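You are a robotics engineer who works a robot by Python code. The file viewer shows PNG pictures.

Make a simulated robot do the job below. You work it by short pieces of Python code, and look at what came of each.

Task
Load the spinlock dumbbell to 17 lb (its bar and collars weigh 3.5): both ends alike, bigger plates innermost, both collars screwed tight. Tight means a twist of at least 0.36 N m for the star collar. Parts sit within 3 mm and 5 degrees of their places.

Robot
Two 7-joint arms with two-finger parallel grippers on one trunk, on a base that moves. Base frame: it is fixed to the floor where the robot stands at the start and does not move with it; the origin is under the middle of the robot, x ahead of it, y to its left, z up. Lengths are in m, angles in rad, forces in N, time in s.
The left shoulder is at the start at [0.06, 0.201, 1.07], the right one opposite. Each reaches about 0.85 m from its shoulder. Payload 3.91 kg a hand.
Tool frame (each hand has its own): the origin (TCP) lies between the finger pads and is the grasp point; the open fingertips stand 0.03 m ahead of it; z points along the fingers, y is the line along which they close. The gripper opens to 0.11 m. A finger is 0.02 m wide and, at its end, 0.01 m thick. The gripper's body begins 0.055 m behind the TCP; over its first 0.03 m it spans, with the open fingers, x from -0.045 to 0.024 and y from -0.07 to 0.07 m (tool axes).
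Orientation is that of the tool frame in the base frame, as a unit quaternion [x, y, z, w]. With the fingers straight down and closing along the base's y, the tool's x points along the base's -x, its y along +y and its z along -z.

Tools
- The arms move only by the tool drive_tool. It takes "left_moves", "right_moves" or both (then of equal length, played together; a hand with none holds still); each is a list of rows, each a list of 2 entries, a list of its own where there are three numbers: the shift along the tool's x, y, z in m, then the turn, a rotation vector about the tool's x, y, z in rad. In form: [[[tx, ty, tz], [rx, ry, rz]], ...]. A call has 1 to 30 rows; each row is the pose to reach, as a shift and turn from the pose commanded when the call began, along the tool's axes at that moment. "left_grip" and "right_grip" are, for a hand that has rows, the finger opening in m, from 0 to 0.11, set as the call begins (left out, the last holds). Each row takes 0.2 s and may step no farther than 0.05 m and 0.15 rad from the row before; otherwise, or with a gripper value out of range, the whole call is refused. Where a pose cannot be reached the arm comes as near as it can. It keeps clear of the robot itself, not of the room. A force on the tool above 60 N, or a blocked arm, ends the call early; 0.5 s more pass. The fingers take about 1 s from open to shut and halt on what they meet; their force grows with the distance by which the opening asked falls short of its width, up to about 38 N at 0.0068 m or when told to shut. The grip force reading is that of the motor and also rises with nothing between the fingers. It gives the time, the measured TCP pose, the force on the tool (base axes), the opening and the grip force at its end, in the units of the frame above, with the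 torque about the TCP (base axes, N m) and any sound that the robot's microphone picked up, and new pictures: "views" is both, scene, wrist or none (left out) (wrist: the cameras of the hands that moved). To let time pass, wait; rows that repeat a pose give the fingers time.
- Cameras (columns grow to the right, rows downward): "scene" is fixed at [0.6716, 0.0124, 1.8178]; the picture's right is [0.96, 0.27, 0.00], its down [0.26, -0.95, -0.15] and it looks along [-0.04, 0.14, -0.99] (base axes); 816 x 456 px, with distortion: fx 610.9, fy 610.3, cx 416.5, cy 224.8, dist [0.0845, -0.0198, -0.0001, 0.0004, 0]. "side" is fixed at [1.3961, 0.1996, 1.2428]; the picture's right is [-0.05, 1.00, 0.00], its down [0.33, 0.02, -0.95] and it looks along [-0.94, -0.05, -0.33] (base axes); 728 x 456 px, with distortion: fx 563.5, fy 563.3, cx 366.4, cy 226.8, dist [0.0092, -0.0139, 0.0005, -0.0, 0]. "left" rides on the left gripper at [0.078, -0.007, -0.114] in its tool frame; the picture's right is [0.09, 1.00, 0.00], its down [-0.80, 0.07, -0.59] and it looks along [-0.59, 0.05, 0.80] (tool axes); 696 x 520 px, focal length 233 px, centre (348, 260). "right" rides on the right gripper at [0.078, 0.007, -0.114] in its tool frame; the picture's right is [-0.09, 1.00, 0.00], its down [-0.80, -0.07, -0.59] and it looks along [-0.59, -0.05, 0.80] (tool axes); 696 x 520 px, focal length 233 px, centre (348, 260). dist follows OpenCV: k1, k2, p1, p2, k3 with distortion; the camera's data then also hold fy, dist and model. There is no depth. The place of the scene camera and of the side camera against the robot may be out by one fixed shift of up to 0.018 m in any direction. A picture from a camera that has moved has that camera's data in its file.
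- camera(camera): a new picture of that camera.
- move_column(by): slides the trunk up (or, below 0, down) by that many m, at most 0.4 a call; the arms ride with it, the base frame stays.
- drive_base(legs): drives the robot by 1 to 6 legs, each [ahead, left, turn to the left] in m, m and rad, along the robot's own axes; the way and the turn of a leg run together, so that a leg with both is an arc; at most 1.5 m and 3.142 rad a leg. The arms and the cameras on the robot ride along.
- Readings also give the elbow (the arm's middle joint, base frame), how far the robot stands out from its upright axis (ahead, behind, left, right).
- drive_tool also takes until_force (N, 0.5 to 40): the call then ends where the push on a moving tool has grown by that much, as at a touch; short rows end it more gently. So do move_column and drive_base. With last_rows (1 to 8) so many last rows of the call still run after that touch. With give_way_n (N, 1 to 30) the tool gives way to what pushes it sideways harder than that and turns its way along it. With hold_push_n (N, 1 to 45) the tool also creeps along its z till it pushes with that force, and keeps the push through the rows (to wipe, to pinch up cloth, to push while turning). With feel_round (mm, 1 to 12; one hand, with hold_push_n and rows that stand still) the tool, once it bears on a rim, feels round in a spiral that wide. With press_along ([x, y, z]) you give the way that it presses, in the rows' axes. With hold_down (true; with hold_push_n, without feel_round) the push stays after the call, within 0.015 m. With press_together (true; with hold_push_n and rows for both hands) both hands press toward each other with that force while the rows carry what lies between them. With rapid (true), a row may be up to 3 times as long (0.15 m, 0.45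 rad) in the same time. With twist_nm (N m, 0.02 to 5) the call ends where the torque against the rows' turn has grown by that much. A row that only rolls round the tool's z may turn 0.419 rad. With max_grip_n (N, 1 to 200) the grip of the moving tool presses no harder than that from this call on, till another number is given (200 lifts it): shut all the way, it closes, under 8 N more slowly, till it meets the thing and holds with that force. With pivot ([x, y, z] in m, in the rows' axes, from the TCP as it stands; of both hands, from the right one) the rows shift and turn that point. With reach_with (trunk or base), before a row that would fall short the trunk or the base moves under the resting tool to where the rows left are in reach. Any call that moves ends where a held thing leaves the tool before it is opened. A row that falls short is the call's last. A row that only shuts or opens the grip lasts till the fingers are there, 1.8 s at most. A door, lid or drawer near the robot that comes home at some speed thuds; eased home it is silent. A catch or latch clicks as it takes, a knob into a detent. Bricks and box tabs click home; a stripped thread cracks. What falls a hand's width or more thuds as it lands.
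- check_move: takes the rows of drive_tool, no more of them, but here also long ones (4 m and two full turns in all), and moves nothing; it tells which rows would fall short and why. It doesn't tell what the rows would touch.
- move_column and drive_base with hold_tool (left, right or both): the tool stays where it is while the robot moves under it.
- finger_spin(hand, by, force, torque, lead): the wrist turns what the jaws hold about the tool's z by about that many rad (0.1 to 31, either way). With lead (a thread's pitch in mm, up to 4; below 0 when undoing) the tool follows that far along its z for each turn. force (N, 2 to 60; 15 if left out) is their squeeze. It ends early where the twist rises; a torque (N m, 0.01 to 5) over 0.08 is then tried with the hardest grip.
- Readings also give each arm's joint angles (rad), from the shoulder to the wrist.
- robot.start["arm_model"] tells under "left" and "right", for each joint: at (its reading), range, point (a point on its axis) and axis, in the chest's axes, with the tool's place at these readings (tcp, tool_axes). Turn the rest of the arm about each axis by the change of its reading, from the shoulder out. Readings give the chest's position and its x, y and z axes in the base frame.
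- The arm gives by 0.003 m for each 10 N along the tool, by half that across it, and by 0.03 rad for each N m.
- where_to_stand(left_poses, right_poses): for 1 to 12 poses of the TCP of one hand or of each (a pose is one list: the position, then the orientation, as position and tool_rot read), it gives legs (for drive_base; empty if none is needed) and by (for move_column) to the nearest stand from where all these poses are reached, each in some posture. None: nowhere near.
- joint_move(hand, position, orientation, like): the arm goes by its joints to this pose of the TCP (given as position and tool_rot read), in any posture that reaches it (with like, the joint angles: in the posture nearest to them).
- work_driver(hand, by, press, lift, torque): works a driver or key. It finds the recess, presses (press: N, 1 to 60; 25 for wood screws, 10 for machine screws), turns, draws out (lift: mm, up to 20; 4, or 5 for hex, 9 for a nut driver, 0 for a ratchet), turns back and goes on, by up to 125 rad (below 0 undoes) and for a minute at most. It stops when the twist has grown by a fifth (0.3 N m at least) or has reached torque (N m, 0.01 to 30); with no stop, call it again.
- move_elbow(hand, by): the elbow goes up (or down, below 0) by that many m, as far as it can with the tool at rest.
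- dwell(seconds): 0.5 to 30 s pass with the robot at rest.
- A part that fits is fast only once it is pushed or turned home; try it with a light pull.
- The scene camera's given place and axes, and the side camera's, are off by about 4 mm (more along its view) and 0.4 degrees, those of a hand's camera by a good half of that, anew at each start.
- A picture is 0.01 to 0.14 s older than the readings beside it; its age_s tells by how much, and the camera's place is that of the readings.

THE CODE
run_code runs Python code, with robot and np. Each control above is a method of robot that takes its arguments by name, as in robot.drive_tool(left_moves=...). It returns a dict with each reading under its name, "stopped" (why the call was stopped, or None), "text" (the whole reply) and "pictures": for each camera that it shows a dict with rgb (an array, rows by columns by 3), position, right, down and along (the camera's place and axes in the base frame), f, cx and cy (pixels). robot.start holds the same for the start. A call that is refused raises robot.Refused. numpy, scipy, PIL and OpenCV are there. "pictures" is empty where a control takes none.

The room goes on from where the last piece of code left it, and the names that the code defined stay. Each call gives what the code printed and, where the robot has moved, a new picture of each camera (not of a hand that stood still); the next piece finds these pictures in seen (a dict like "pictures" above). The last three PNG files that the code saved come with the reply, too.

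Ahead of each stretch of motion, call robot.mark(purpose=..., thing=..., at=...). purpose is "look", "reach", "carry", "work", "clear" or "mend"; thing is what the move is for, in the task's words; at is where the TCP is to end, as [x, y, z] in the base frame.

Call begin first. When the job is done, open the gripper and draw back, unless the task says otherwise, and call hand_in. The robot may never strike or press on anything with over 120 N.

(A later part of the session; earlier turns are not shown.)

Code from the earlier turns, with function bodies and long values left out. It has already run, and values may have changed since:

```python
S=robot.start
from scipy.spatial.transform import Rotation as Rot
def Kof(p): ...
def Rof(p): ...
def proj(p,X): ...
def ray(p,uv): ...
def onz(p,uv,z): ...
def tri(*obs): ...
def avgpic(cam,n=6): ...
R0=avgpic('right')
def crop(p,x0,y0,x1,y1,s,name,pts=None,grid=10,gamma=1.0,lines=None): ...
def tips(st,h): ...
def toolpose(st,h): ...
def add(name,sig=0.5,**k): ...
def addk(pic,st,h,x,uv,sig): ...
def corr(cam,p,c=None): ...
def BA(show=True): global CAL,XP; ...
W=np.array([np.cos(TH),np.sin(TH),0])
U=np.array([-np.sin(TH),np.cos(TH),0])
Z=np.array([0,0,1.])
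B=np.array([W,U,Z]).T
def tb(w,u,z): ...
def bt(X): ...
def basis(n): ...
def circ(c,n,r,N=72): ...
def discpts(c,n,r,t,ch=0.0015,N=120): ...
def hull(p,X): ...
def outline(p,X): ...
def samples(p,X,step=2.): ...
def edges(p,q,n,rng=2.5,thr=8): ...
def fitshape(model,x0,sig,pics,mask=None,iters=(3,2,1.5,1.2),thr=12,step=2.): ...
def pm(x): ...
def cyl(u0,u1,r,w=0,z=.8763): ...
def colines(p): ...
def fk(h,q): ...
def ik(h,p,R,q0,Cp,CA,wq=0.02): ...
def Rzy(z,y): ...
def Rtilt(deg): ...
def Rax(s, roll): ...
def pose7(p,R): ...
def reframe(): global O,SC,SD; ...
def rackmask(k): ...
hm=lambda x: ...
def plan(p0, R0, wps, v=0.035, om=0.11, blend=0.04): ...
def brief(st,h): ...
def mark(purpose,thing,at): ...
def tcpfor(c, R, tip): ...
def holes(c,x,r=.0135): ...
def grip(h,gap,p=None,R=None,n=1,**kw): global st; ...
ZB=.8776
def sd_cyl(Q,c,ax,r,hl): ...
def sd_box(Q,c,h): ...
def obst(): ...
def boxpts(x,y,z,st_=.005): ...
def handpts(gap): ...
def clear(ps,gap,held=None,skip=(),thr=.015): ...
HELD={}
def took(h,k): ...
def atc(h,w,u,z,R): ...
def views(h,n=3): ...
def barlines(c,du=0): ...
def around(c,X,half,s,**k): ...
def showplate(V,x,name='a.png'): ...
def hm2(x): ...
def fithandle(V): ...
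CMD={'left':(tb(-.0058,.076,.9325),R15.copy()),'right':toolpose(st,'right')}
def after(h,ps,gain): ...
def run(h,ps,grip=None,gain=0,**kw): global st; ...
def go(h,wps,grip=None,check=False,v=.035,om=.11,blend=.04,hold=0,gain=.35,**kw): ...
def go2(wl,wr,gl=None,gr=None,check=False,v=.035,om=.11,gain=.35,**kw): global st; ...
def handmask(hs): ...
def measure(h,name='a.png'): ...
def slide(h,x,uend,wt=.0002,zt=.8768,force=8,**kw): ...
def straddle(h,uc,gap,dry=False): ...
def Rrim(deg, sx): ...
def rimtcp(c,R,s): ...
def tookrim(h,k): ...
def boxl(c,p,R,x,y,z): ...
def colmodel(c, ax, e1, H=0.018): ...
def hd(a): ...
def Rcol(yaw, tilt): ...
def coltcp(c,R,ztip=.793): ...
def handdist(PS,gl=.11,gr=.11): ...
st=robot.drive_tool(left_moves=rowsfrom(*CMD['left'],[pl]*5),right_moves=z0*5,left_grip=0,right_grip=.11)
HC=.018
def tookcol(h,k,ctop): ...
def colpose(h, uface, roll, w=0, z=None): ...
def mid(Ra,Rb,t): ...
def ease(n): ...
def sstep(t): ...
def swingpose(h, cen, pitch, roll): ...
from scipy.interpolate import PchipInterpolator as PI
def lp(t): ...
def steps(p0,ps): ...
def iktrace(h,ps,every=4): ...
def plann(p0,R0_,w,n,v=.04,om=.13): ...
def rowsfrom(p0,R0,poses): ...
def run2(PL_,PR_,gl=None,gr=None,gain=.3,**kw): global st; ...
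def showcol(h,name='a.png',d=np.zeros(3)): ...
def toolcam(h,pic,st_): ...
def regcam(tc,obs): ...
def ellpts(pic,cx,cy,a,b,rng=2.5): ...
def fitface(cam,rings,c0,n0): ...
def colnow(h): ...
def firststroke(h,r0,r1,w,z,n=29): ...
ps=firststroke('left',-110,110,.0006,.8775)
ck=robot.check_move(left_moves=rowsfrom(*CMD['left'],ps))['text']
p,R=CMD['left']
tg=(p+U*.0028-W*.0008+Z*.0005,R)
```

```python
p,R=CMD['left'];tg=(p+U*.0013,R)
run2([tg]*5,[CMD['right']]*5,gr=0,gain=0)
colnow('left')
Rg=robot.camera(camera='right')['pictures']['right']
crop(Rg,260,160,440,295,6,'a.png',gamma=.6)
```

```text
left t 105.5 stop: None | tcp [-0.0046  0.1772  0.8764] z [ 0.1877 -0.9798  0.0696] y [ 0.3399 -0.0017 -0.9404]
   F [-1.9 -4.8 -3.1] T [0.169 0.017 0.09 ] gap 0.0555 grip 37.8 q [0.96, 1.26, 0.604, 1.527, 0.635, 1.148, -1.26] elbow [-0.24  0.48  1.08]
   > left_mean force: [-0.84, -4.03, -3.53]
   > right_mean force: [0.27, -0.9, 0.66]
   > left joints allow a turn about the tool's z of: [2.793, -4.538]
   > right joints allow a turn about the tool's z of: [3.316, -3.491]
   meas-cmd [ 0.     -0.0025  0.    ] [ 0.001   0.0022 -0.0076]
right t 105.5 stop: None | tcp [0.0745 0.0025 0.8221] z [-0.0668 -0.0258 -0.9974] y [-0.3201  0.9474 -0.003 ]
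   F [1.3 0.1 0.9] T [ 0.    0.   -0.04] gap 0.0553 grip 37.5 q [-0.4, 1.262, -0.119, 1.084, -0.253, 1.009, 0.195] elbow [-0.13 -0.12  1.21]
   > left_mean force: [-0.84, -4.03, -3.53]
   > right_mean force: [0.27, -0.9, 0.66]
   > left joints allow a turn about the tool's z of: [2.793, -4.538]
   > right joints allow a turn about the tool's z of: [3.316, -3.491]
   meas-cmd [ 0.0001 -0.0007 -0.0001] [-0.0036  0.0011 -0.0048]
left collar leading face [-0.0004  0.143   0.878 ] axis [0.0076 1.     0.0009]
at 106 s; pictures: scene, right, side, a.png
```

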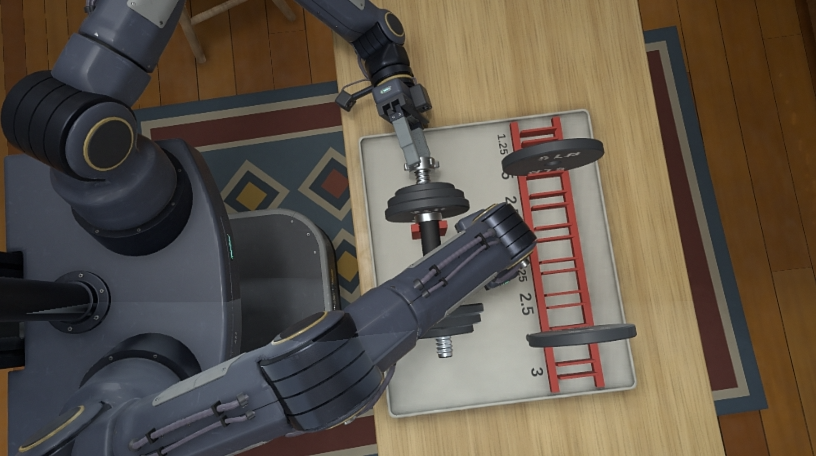

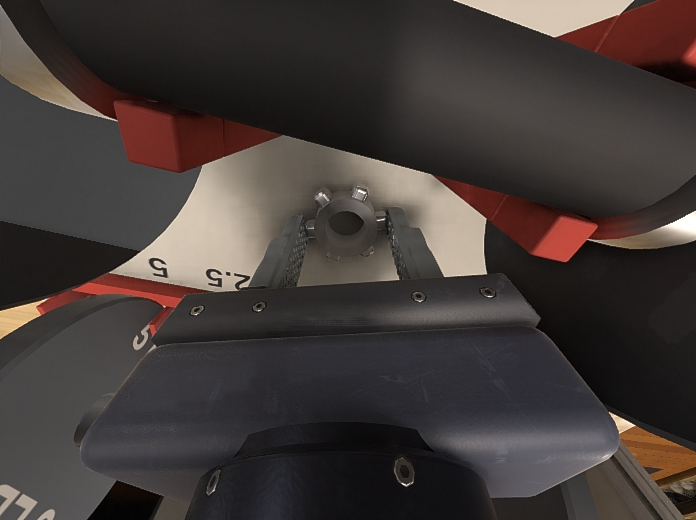

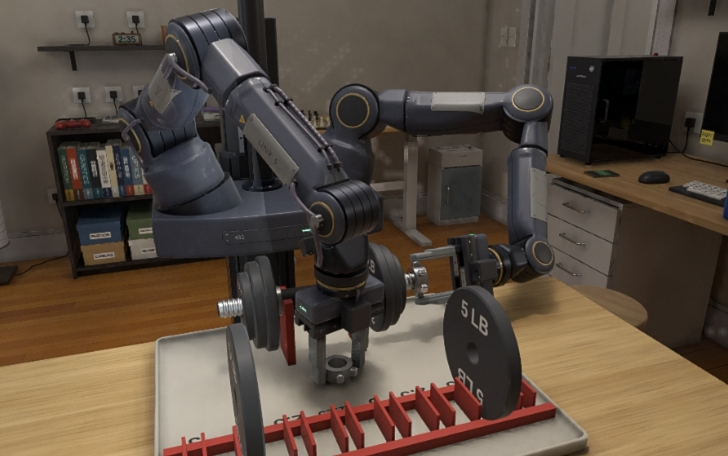

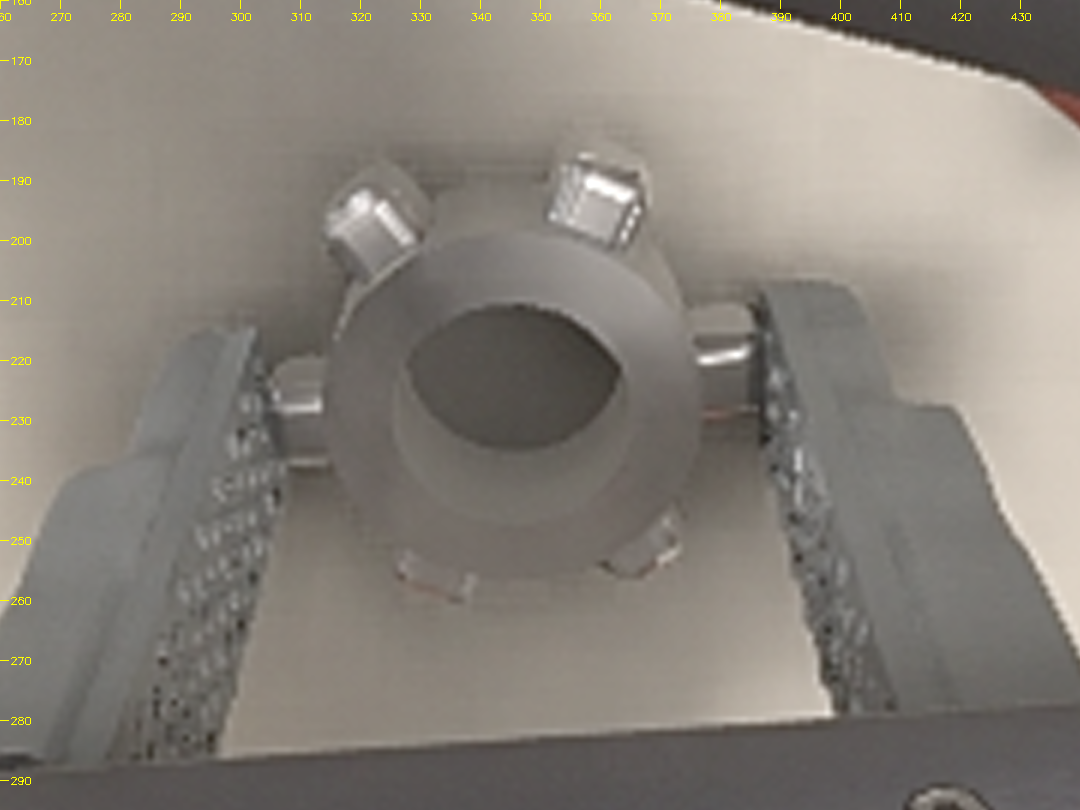

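```python
tookcol('right','col2',tb(.0705,.0012,.8063))
TCR=regcam(toolcam('right',corr('right',R0),S),[((.01,-.055,.03),(263,218.3)),((.01,.055,.03),(428.8,204.5)),((-.01,-.055,.03),(271.3,242.5)),((-.01,.055,.03),(425.6,229.5)),((.01,-.0277,.03),(302.3,214.5)),((.01,.0277,.03),(386.5,207.8))])
Rg2=dict(Rg);Rg2['rgb']=np.clip(Rg['rgb']*3.,0,255).astype(np.uint8)
E1=ellpts(Rg2,345,229,19.5,18.3,2);E2=ellpts(Rg2,345.3,227.5,31.3,29,2)
fx=fitface(TCR,[E1,E2],HELD['right']['c'],HELD['right']['n']);print(HELD['right']['c'],HELD['right']['n'])
HELD['right']['c']=np.array([.65*fx[0]+.35*HELD['right']['c'][0],0,HELD['right']['c'][2]])
p0,R0_=CMD['right'];c0=bt(p0+R0_@HELD['right']['c'])
r0=min(np.arange(-150,-60,.1),key=lambda r:Rot.from_matrix(swingpose('right',tb(*c0),0,r)[1].T@R0_).magnitude());print(r0,c0)
cenR=PI([0,.15,.3,.45,.62,.8,1],[c0,[.088,.0,.90],[.095,-.01,.975],[.065,-.09,1.0],[.025,-.18,.98],[.004,-.20,.91],[0,-.156-HC,ZB-.0005]])
def rp(t): return swingpose('right',tb(*cenR(t)),90*sstep((t-.28)/.72),r0+(-120-r0)*sstep((t-.3)/.7))
RP=[rp(t) for t in ease(30)]
print(steps(CMD['right'],RP));clear(RP,.0555,HELD['right']['pts'])
ST2=[colpose('right',.145,r) for r in range(-120,121,20)];clear(ST2,.0555,thr=.025)
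iktrace('right',RP+ST2,6)
AX={'left':[.0002,.8776],'right':[.0005,.8776]};FACE={'left':.1428}
def axpose(h,face,roll):
    s=1 if h=='left' else -1
    return tb(AX[h][0],s*(face+.0345),AX[h][1]),Rax(s,roll)
pa,Ra=CMD['left'];pb,Rb=axpose('left',FACE['left'],110)
dR=Rot.from_matrix(Rb.T@Ra).as_rotvec();dp=Rb.T@(pa-pb)
def lb(t):
    p,R=axpose('left',FACE['left'],110-180*t);k=1-sstep(t);return p+R@dp*k,R@Rot.from_rotvec(dR*k).as_matrix()
LP=[lb(0)]*4+[lb(t) for t in ease(26)]
print(steps(CMD['left'],LP));clear(LP,.072,thr=.025);clear([axpose('left',.1125,r) for r in range(-120,121,15)],.072,thr=.025)
print(robot.check_move(left_moves=rowsfrom(*CMD['left'],LP),right_moves=rowsfrom(*CMD['right'],RP))['text'])
```

```text
in hand [0.0031 0.0001 0.0161]
[ 0.0001 -0.0003  0.0013  0.0002  0.     -0.0003] [-0.1 -0.6 -0.2 -1.   0.2  0.6 -0.4  1.8  0.8 -0.  -0.3 -0.6]
face [0.0042 0.0004 0.015  0.071  0.0063 0.0125 0.0198] tilt 4.059243667458052 0.19924187224287965
[0.0031 0.     0.0161] [ 0.0693  0.     -0.9976]
-108.90000000000234 [0.0697 0.0016 0.8064]
(np.float64(0.026207066835731988), 0.11579986863111341)
clearances {('finger', 'table'): (0.0131, 0.0), ('body', '3a'): (0.0113, 0.0), ('body', 'post'): (0.011, 0.0), ('held', 'table'): (0.0099, 0.0), ('held', 'bar'): (0.0099, 29.0)}
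clearances {('finger', 'bar'): (0.0153, 1.5), ('body', 'table'): (0.0147, 3.0), ('cam', 'table'): (0.0199, 0.0), ('wrist', 'table'): (0.0176, 6.0)}
0 [-0.4   1.21 -0.12  1.12 -0.25  1.    0.18] 0.0 [-0.13 -0.12  1.22]
6 [-0.44  1.07 -0.11  0.98 -0.23  1.3   0.14] 0.0 [-0.15 -0.13  1.26]
12 [-0.29  0.78 -0.07  1.2  -0.13  1.26 -0.06] 0.0 [-0.19 -0.21  1.32]
18 [ 0.33  0.65  0.15  1.46  0.32  1.21 -0.79] 0.0 [-0.23 -0.35  1.3 ]
24 [ 0.73  1.05  0.38  1.35  0.53  1.4  -1.25] 0.0 [-0.2  -0.44  1.16]
30 [ 0.79  1.22  0.5   1.33  0.51  1.39 -1.3 ] 0.0 [-0.2  -0.45  1.1 ]
36 [0.68 1.21 0.24 1.35 0.8  1.51 0.6 ] 0.0 [-0.17 -0.42  1.11]
42 [ 0.53  1.1  -0.01  1.47  0.99  1.5   2.57] 0.0 [-0.16 -0.39  1.16]
(np.float64(0.000642732797536041), 0.12938978182563127)
clearances {('finger', 'bar'): (0.0232, 13.0), ('finger', 'table'): (0.0223, 0.0), ('body', 'table'): (0.0134, 3.0), ('cam', 'table'): (0.0182, 3.0), ('wrist', 'table'): (0.0208, 0.0)}
clearances {('finger', '2.5a'): (0.016, 15.0), ('finger', '1.25a'): (0.0045, 0.0), ('finger', 'bar'): (0.0233, 8.0), ('body', 'table'): (0.0188, 0.5), ('cam', 'table'): (0.0141, 16.0)}
every row is in reach
at 106 s; pictures: scene, side
```

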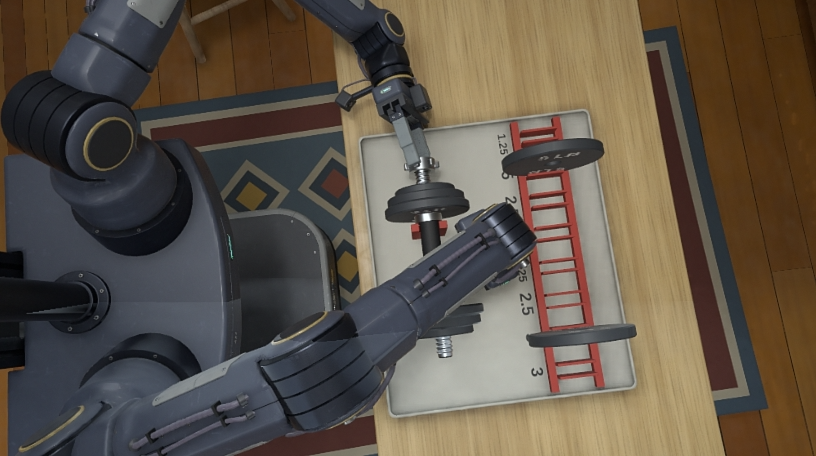

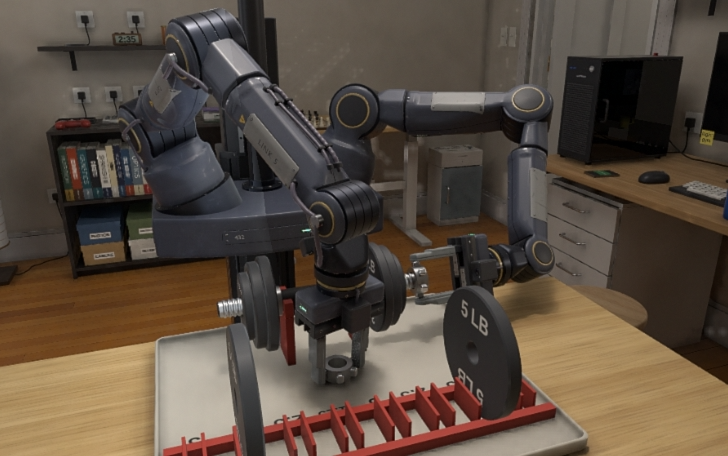

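```python
p,R=CMD['left'];CMD['left']=(p-U*.0012,R);pa,Ra=CMD['left'];dp=Rb.T@(pa-pb)
LP=[lb(0)]*4+[lb(t) for t in ease(26)]
mark('carry','star collar (right hand); left hand winds back',RP[-1][0])
run2(LP,RP,gl=.071)
colnow('right')
V=showcol('right')
crop(robot.camera(camera='left')['pictures']['left'],260,150,440,285,5,'b.png',gamma=.7)
```

```text
left t 112.4 stop: None | tcp [0.0012 0.1752 0.8777] z [-0.0056 -1.     -0.0007] y [-0.345   0.0013  0.9386]
   F [-0.4 -0.4 -0.5] T [-0.02  0.03 -0.02] gap 0.0715 grip 0.0 q [0.496, 1.155, -0.014, 1.381, 0.974, 1.555, 1.733] elbow [-0.16  0.39  1.14]
   > left joints allow a turn about the tool's z of: [5.934, -1.396]
   > right joints allow a turn about the tool's z of: [4.538, -2.618]
   meas-cmd [ 0.001  -0.0021  0.0001] [ 0.0007 -0.0032 -0.0057]
right t 112.4 stop: None | tcp [ 0.0048 -0.191   0.8789] z [-0.0529  0.9979 -0.0363] y [-0.4976  0.0051  0.8674]
   F [-0.1  0.4 -1. ] T [-0.056 -0.031  0.01 ] gap 0.0553 grip 37.8 q [0.749, 1.204, 0.415, 1.309, 0.578, 1.419, -1.332] elbow [-0.19 -0.44  1.11]
   > left joints allow a turn about the tool's z of: [5.934, -1.396]
   > right joints allow a turn about the tool's z of: [4.538, -2.618]
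   meas-cmd [ 0.0006 -0.0013 -0.0006] [-0.0017  0.0027 -0.0072]
right collar leading face [ 0.0008 -0.1572  0.8764] axis [-0.0072 -1.      0.0018]
right collar outer face [ 0.0007 -0.1752  0.8764] axis [-0.0072 -1.      0.0018]
at 112 s; pictures: scene, right, left, side, a.png, b.png
```

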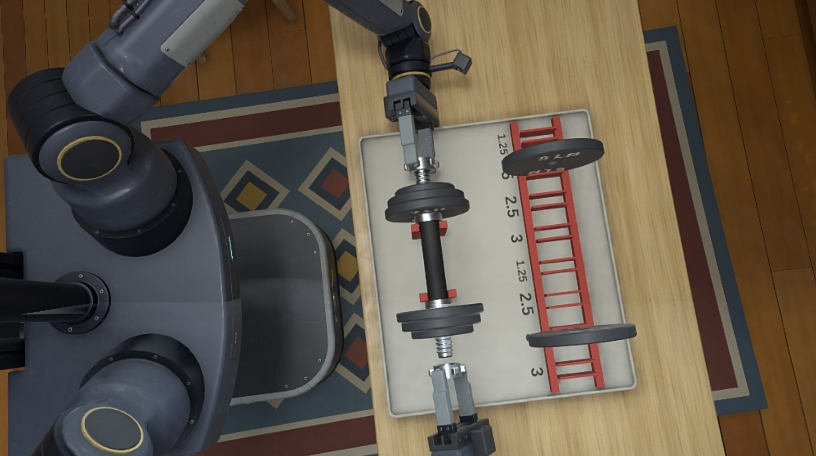

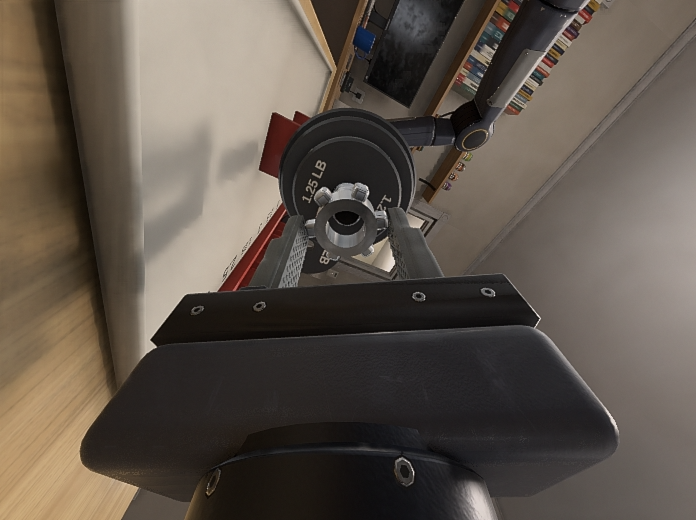

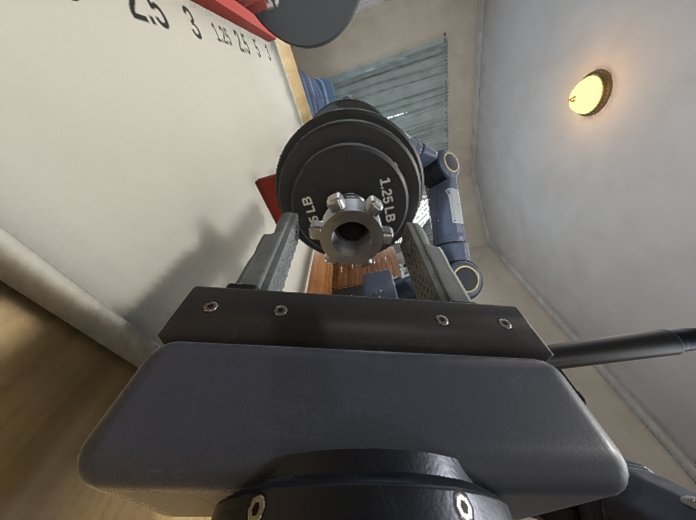

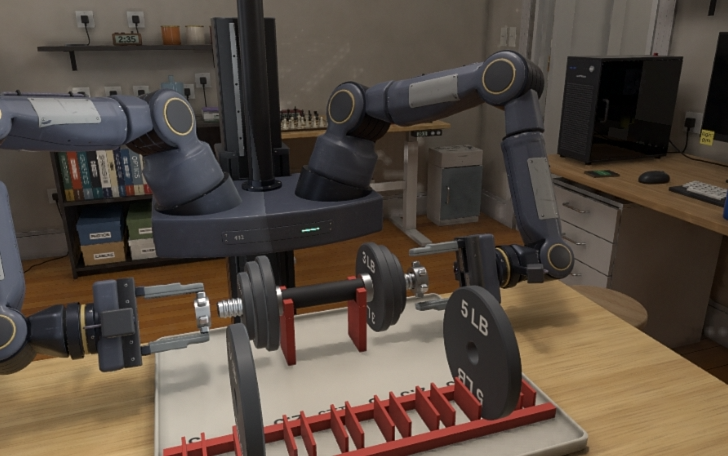

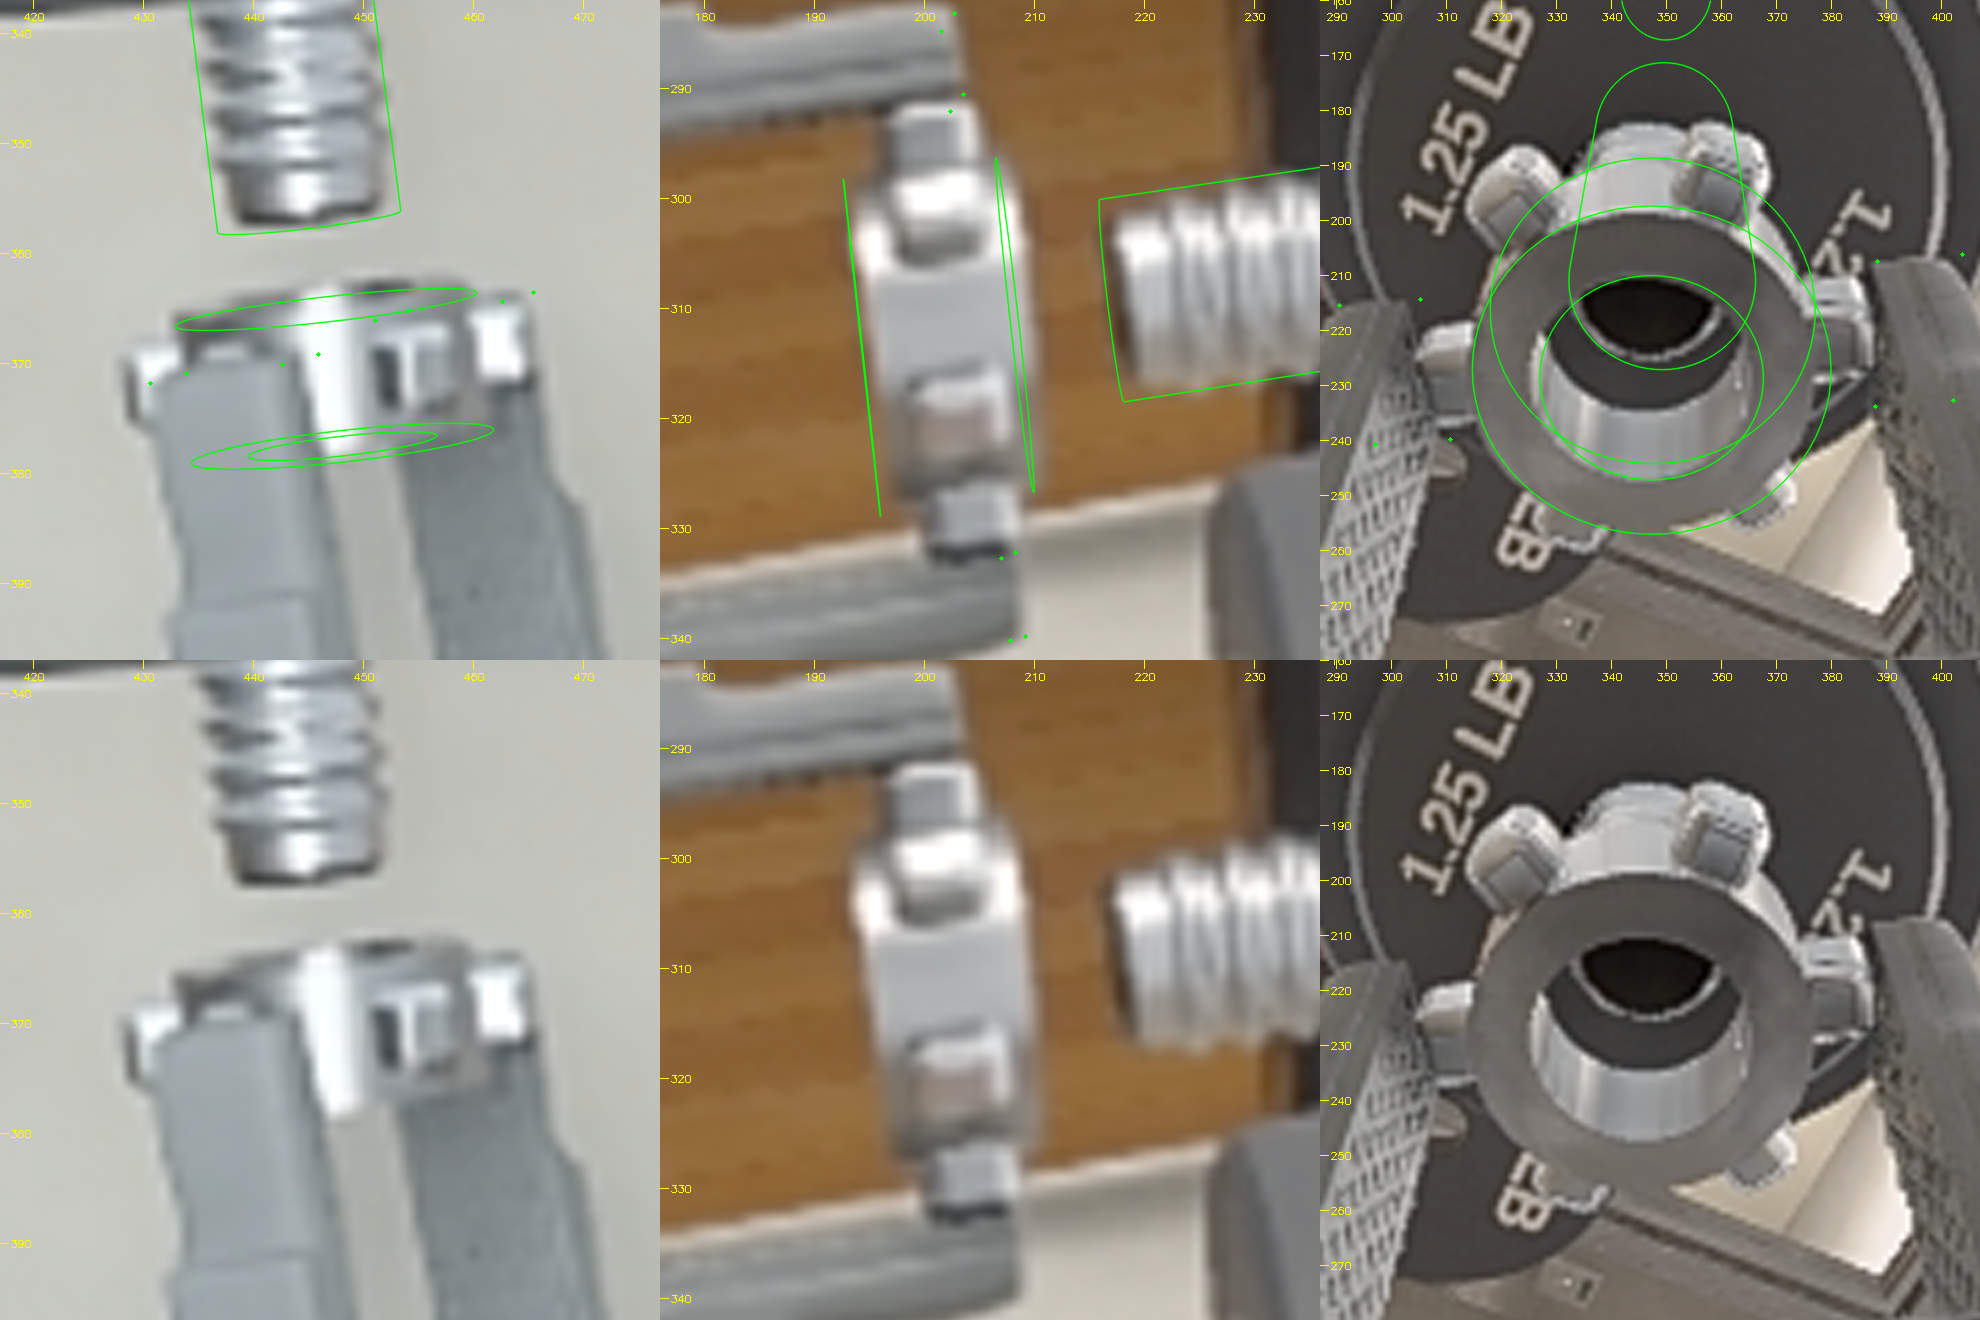

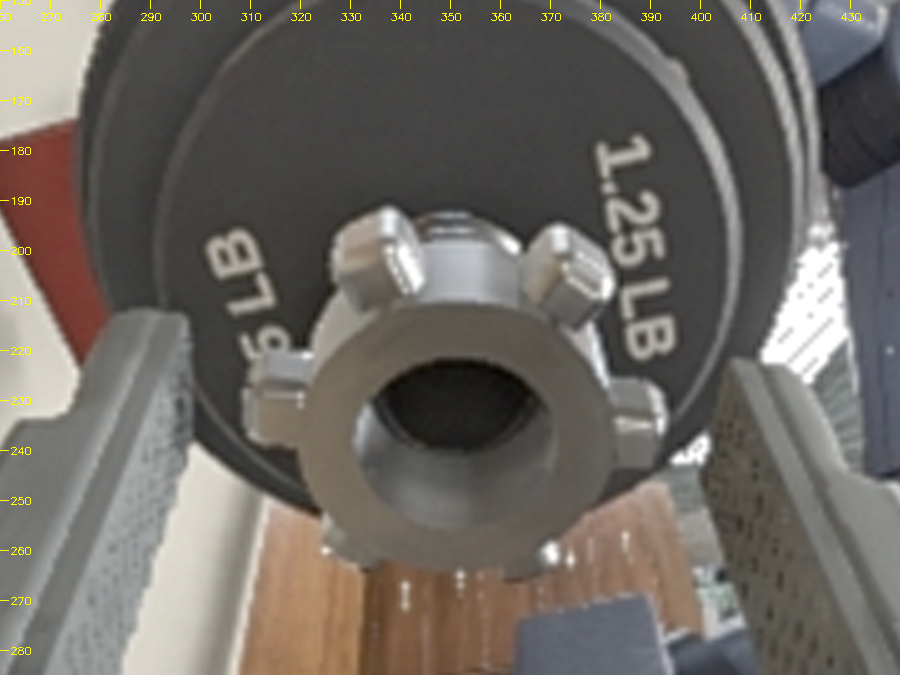

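```python
p,R=CMD['right'];d=-W*.0006+Z*.0004
mark('carry','star collar',p+U*.012)
go('right',[(p+d+U*.004,R,.002),(p+d+U*.02,R)],v=.0025,until_force=4,gain=0)
colnow('right')
V=showcol('right')
```

```text
right t 114.3 stop: stopped in row 7 (right hand): the force on the tool changed by as much as was asked; the commanded pose now lies on the row's line, as far along as the tool got | tcp [ 0.0029 -0.1796  0.8813] z [-0.0541  0.9978 -0.0383] y [-0.4988  0.0062  0.8667]
   F [ 3.3 -0.4 -2.2] T [ 0.024 -0.021  0.01 ] gap 0.0553 grip 38.0 q [0.74, 1.203, 0.422, 1.335, 0.585, 1.388, -1.339] elbow [-0.19 -0.45  1.11]
   > right joints allow a turn about the tool's z of: [4.712, -2.618]
   > stopped in row 7 (right hand): the force on the tool changed by as much as was asked; the commanded pose now lies on the row's line, as far along as the tool got
   meas-cmd [-0.0009  0.      0.0015] [-0.0032  0.0005 -0.0038]
right collar leading face [-0.0011 -0.1458  0.8787] axis [-0.006  -1.      0.0038]
right collar outer face [-0.0012 -0.1638  0.8788] axis [-0.006  -1.      0.0038]
at 114 s; pictures: scene, right, side, a.png
```

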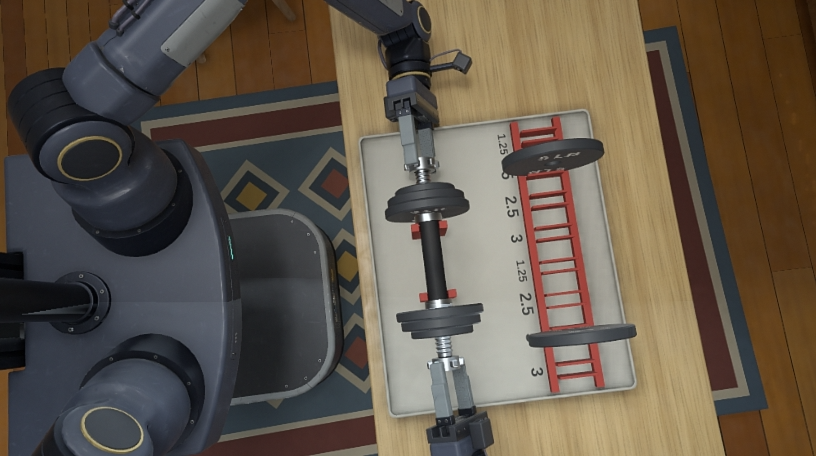

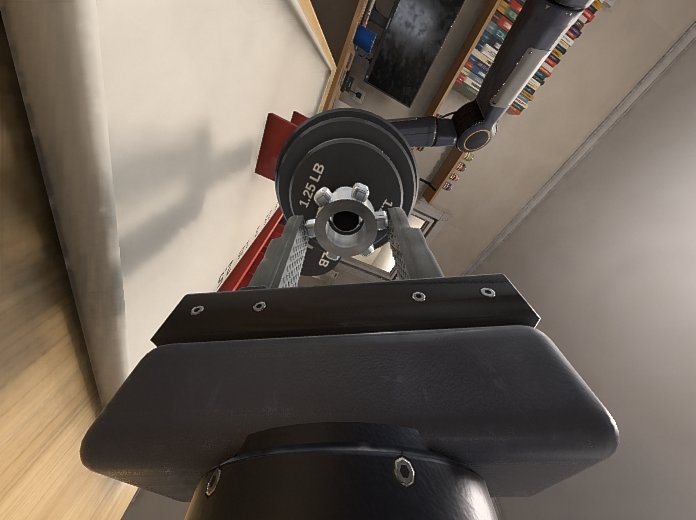

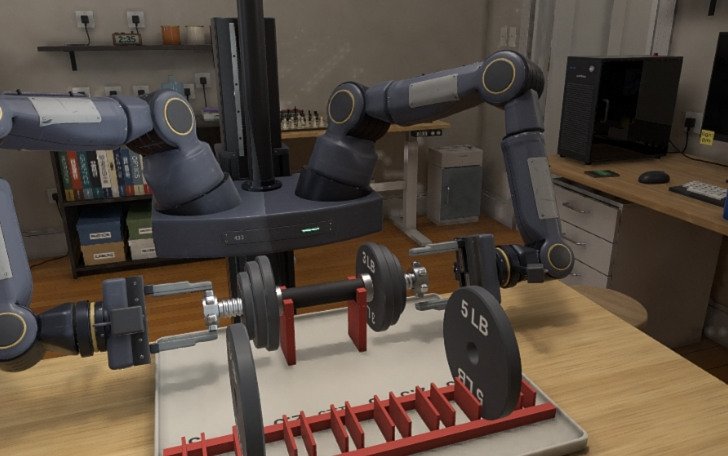

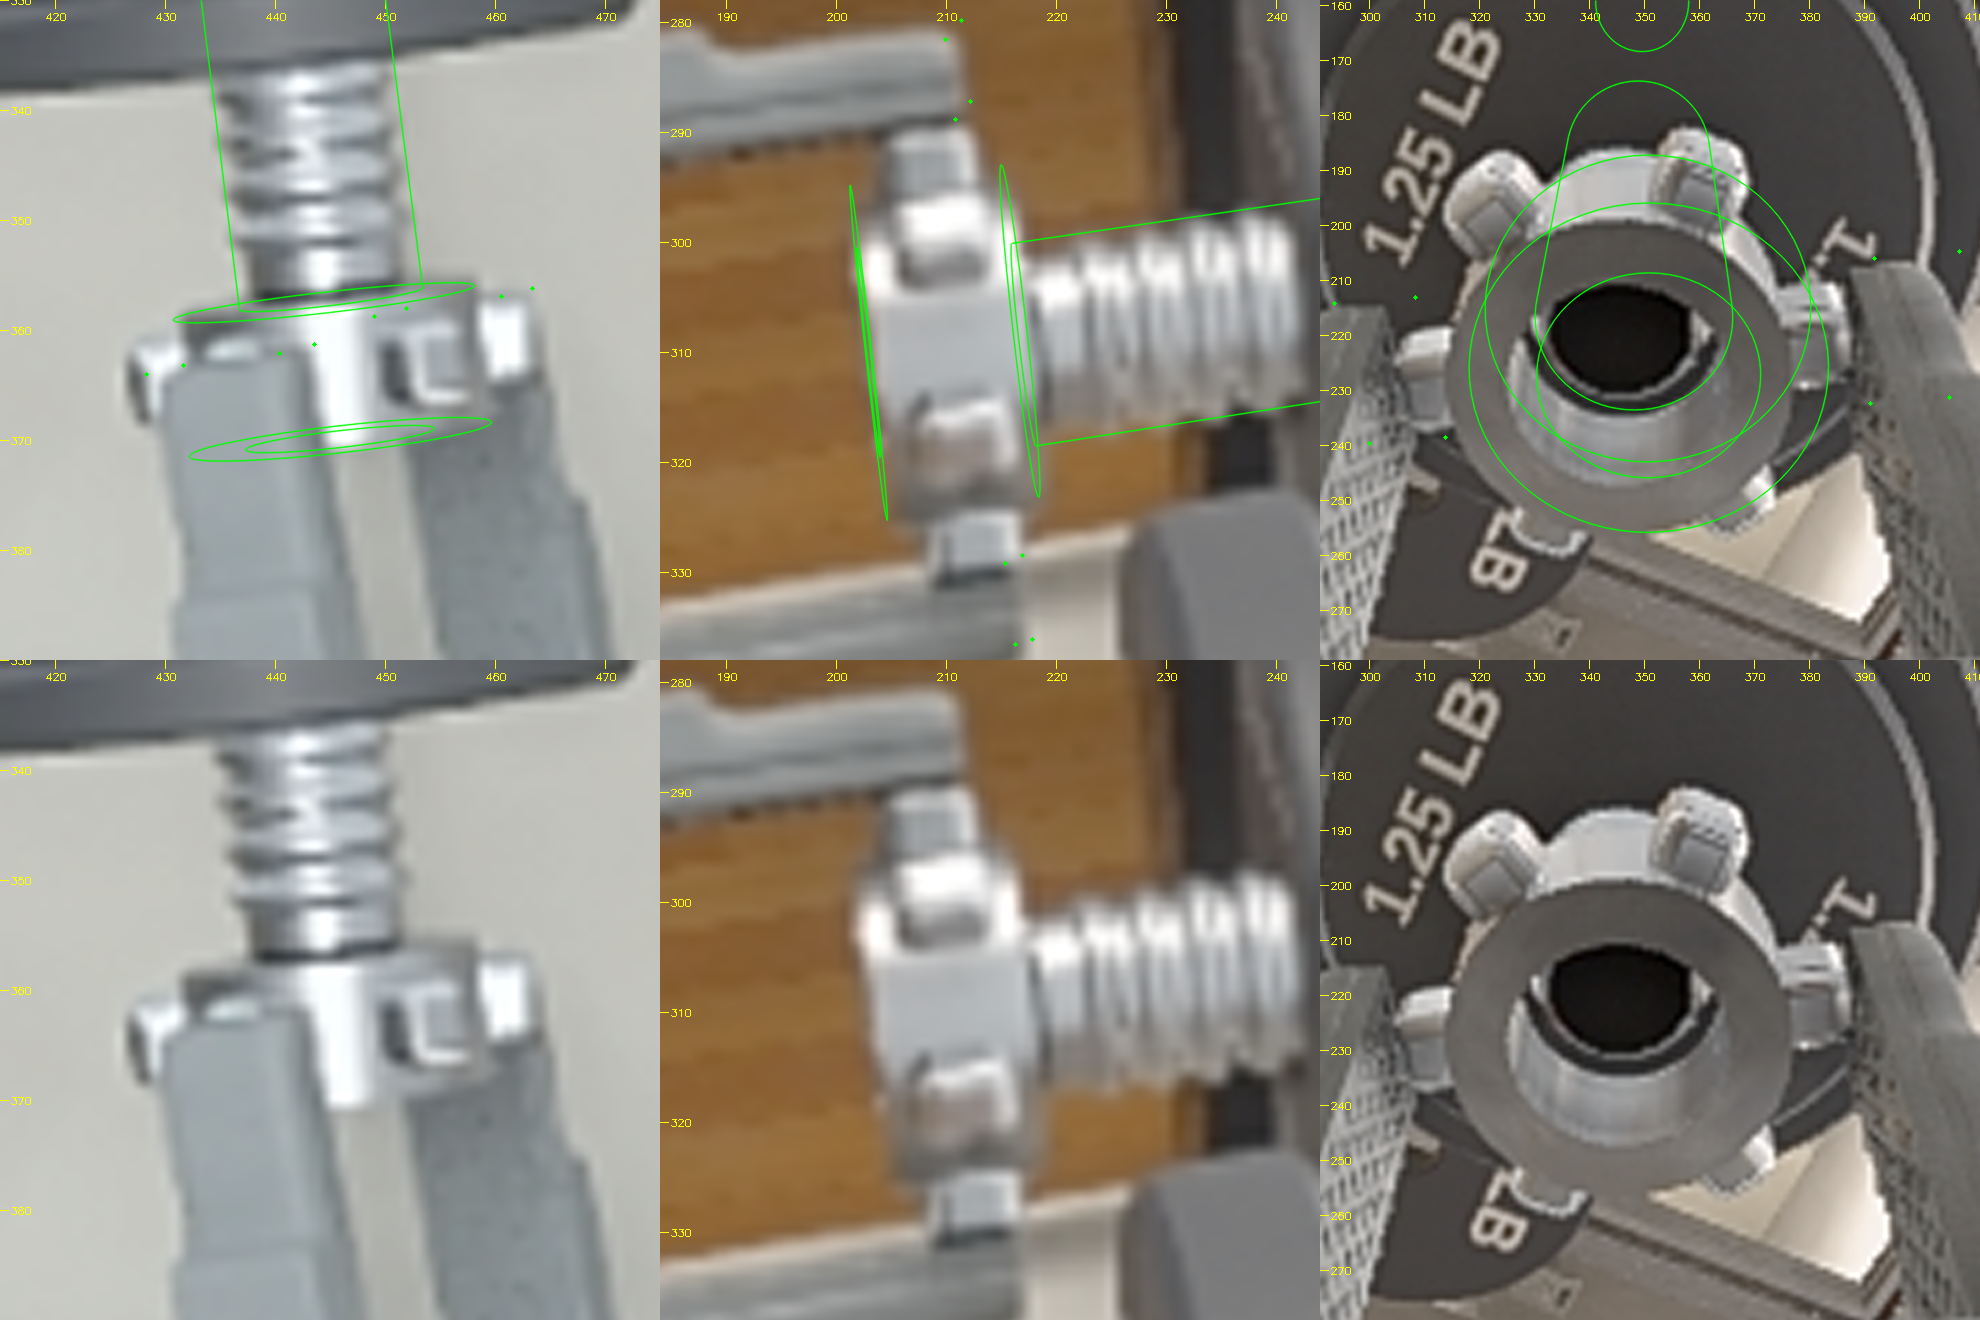

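```python
ps=firststroke('right',-120,117,.0003,.8771,n=30)
print(steps(CMD['right'],ps))
ck=robot.check_move(right_moves=rowsfrom(*CMD['right'],ps))['text'];print(ck)
assert 'every row' in ck
mark('work','star collar',ps[-1][0])
run('right',ps,hold_push_n=5,press_along=[float(a) for a in -HELD['right']['n']],twist_nm=.35)
x=colnow('right')
assert not st['stopped']
p,R=CMD['right'];du=(toolpose(st,'right')[0]-p)@U;CMD['right']=(p+U*(du+.0008),R)
p,R=CMD['right'];tg=(p-U*.0036,R)
run('right',[(.5*(p+tg[0]),R)]+[tg]*3)
colnow('right')
V=showcol('right')
```

```text
cmd face [-0.0004 -0.1458  0.8773]
(np.float64(0.000755618266937026), 0.14564895518403437)
every row is in reach
right t 120.7 stop: None | tcp [-0.0039 -0.1747  0.88  ] z [ 0.0707  0.997  -0.0306] y [-0.4502  0.0045 -0.8929]
   F [ 4.6 -2.9 -1.5] T [-0.188 -0.063 -0.15 ] gap 0.0554 grip 38.1 q [0.38, 1.121, -0.202, 1.477, 1.145, 1.581, 2.447] elbow [-0.15 -0.36  1.17]
   > right joints allow a turn about the tool's z of: [0.524, -6.283]
   meas-cmd [0.0001 0.0049 0.0007] [ 0.0006 -0.0042 -0.0088]
right collar leading face [ 0.0007 -0.1409  0.8778] axis [-0.0088 -1.     -0.0006]
right t 121.6 stop: None | tcp [-0.0038 -0.1747  0.8801] z [ 0.0693  0.9971 -0.0301] y [-0.4513  0.0045 -0.8923]
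   F [ 2.9  2.7 -3.5] T [-0.091 -0.038 -0.16 ] gap 0.0554 grip 37.5 q [0.382, 1.122, -0.202, 1.471, 1.143, 1.585, 2.45] elbow [-0.15 -0.35  1.17]
   > left_mean force: [-0.26, 0.53, -0.42]
   > right_mean force: [2.44, 3.97, -3.22]
   > right joints allow a turn about the tool's z of: [0.524, -6.283]
   meas-cmd [0.0002 0.0028 0.0008] [ 0.0012 -0.0029 -0.0075]
right collar leading face [ 0.0008 -0.141   0.8779] axis [-0.0075 -1.     -0.0012]
right collar outer face [ 0.0006 -0.159   0.8779] axis [-0.0075 -1.     -0.0012]
at 122 s; pictures: scene, right, side, a.png
```

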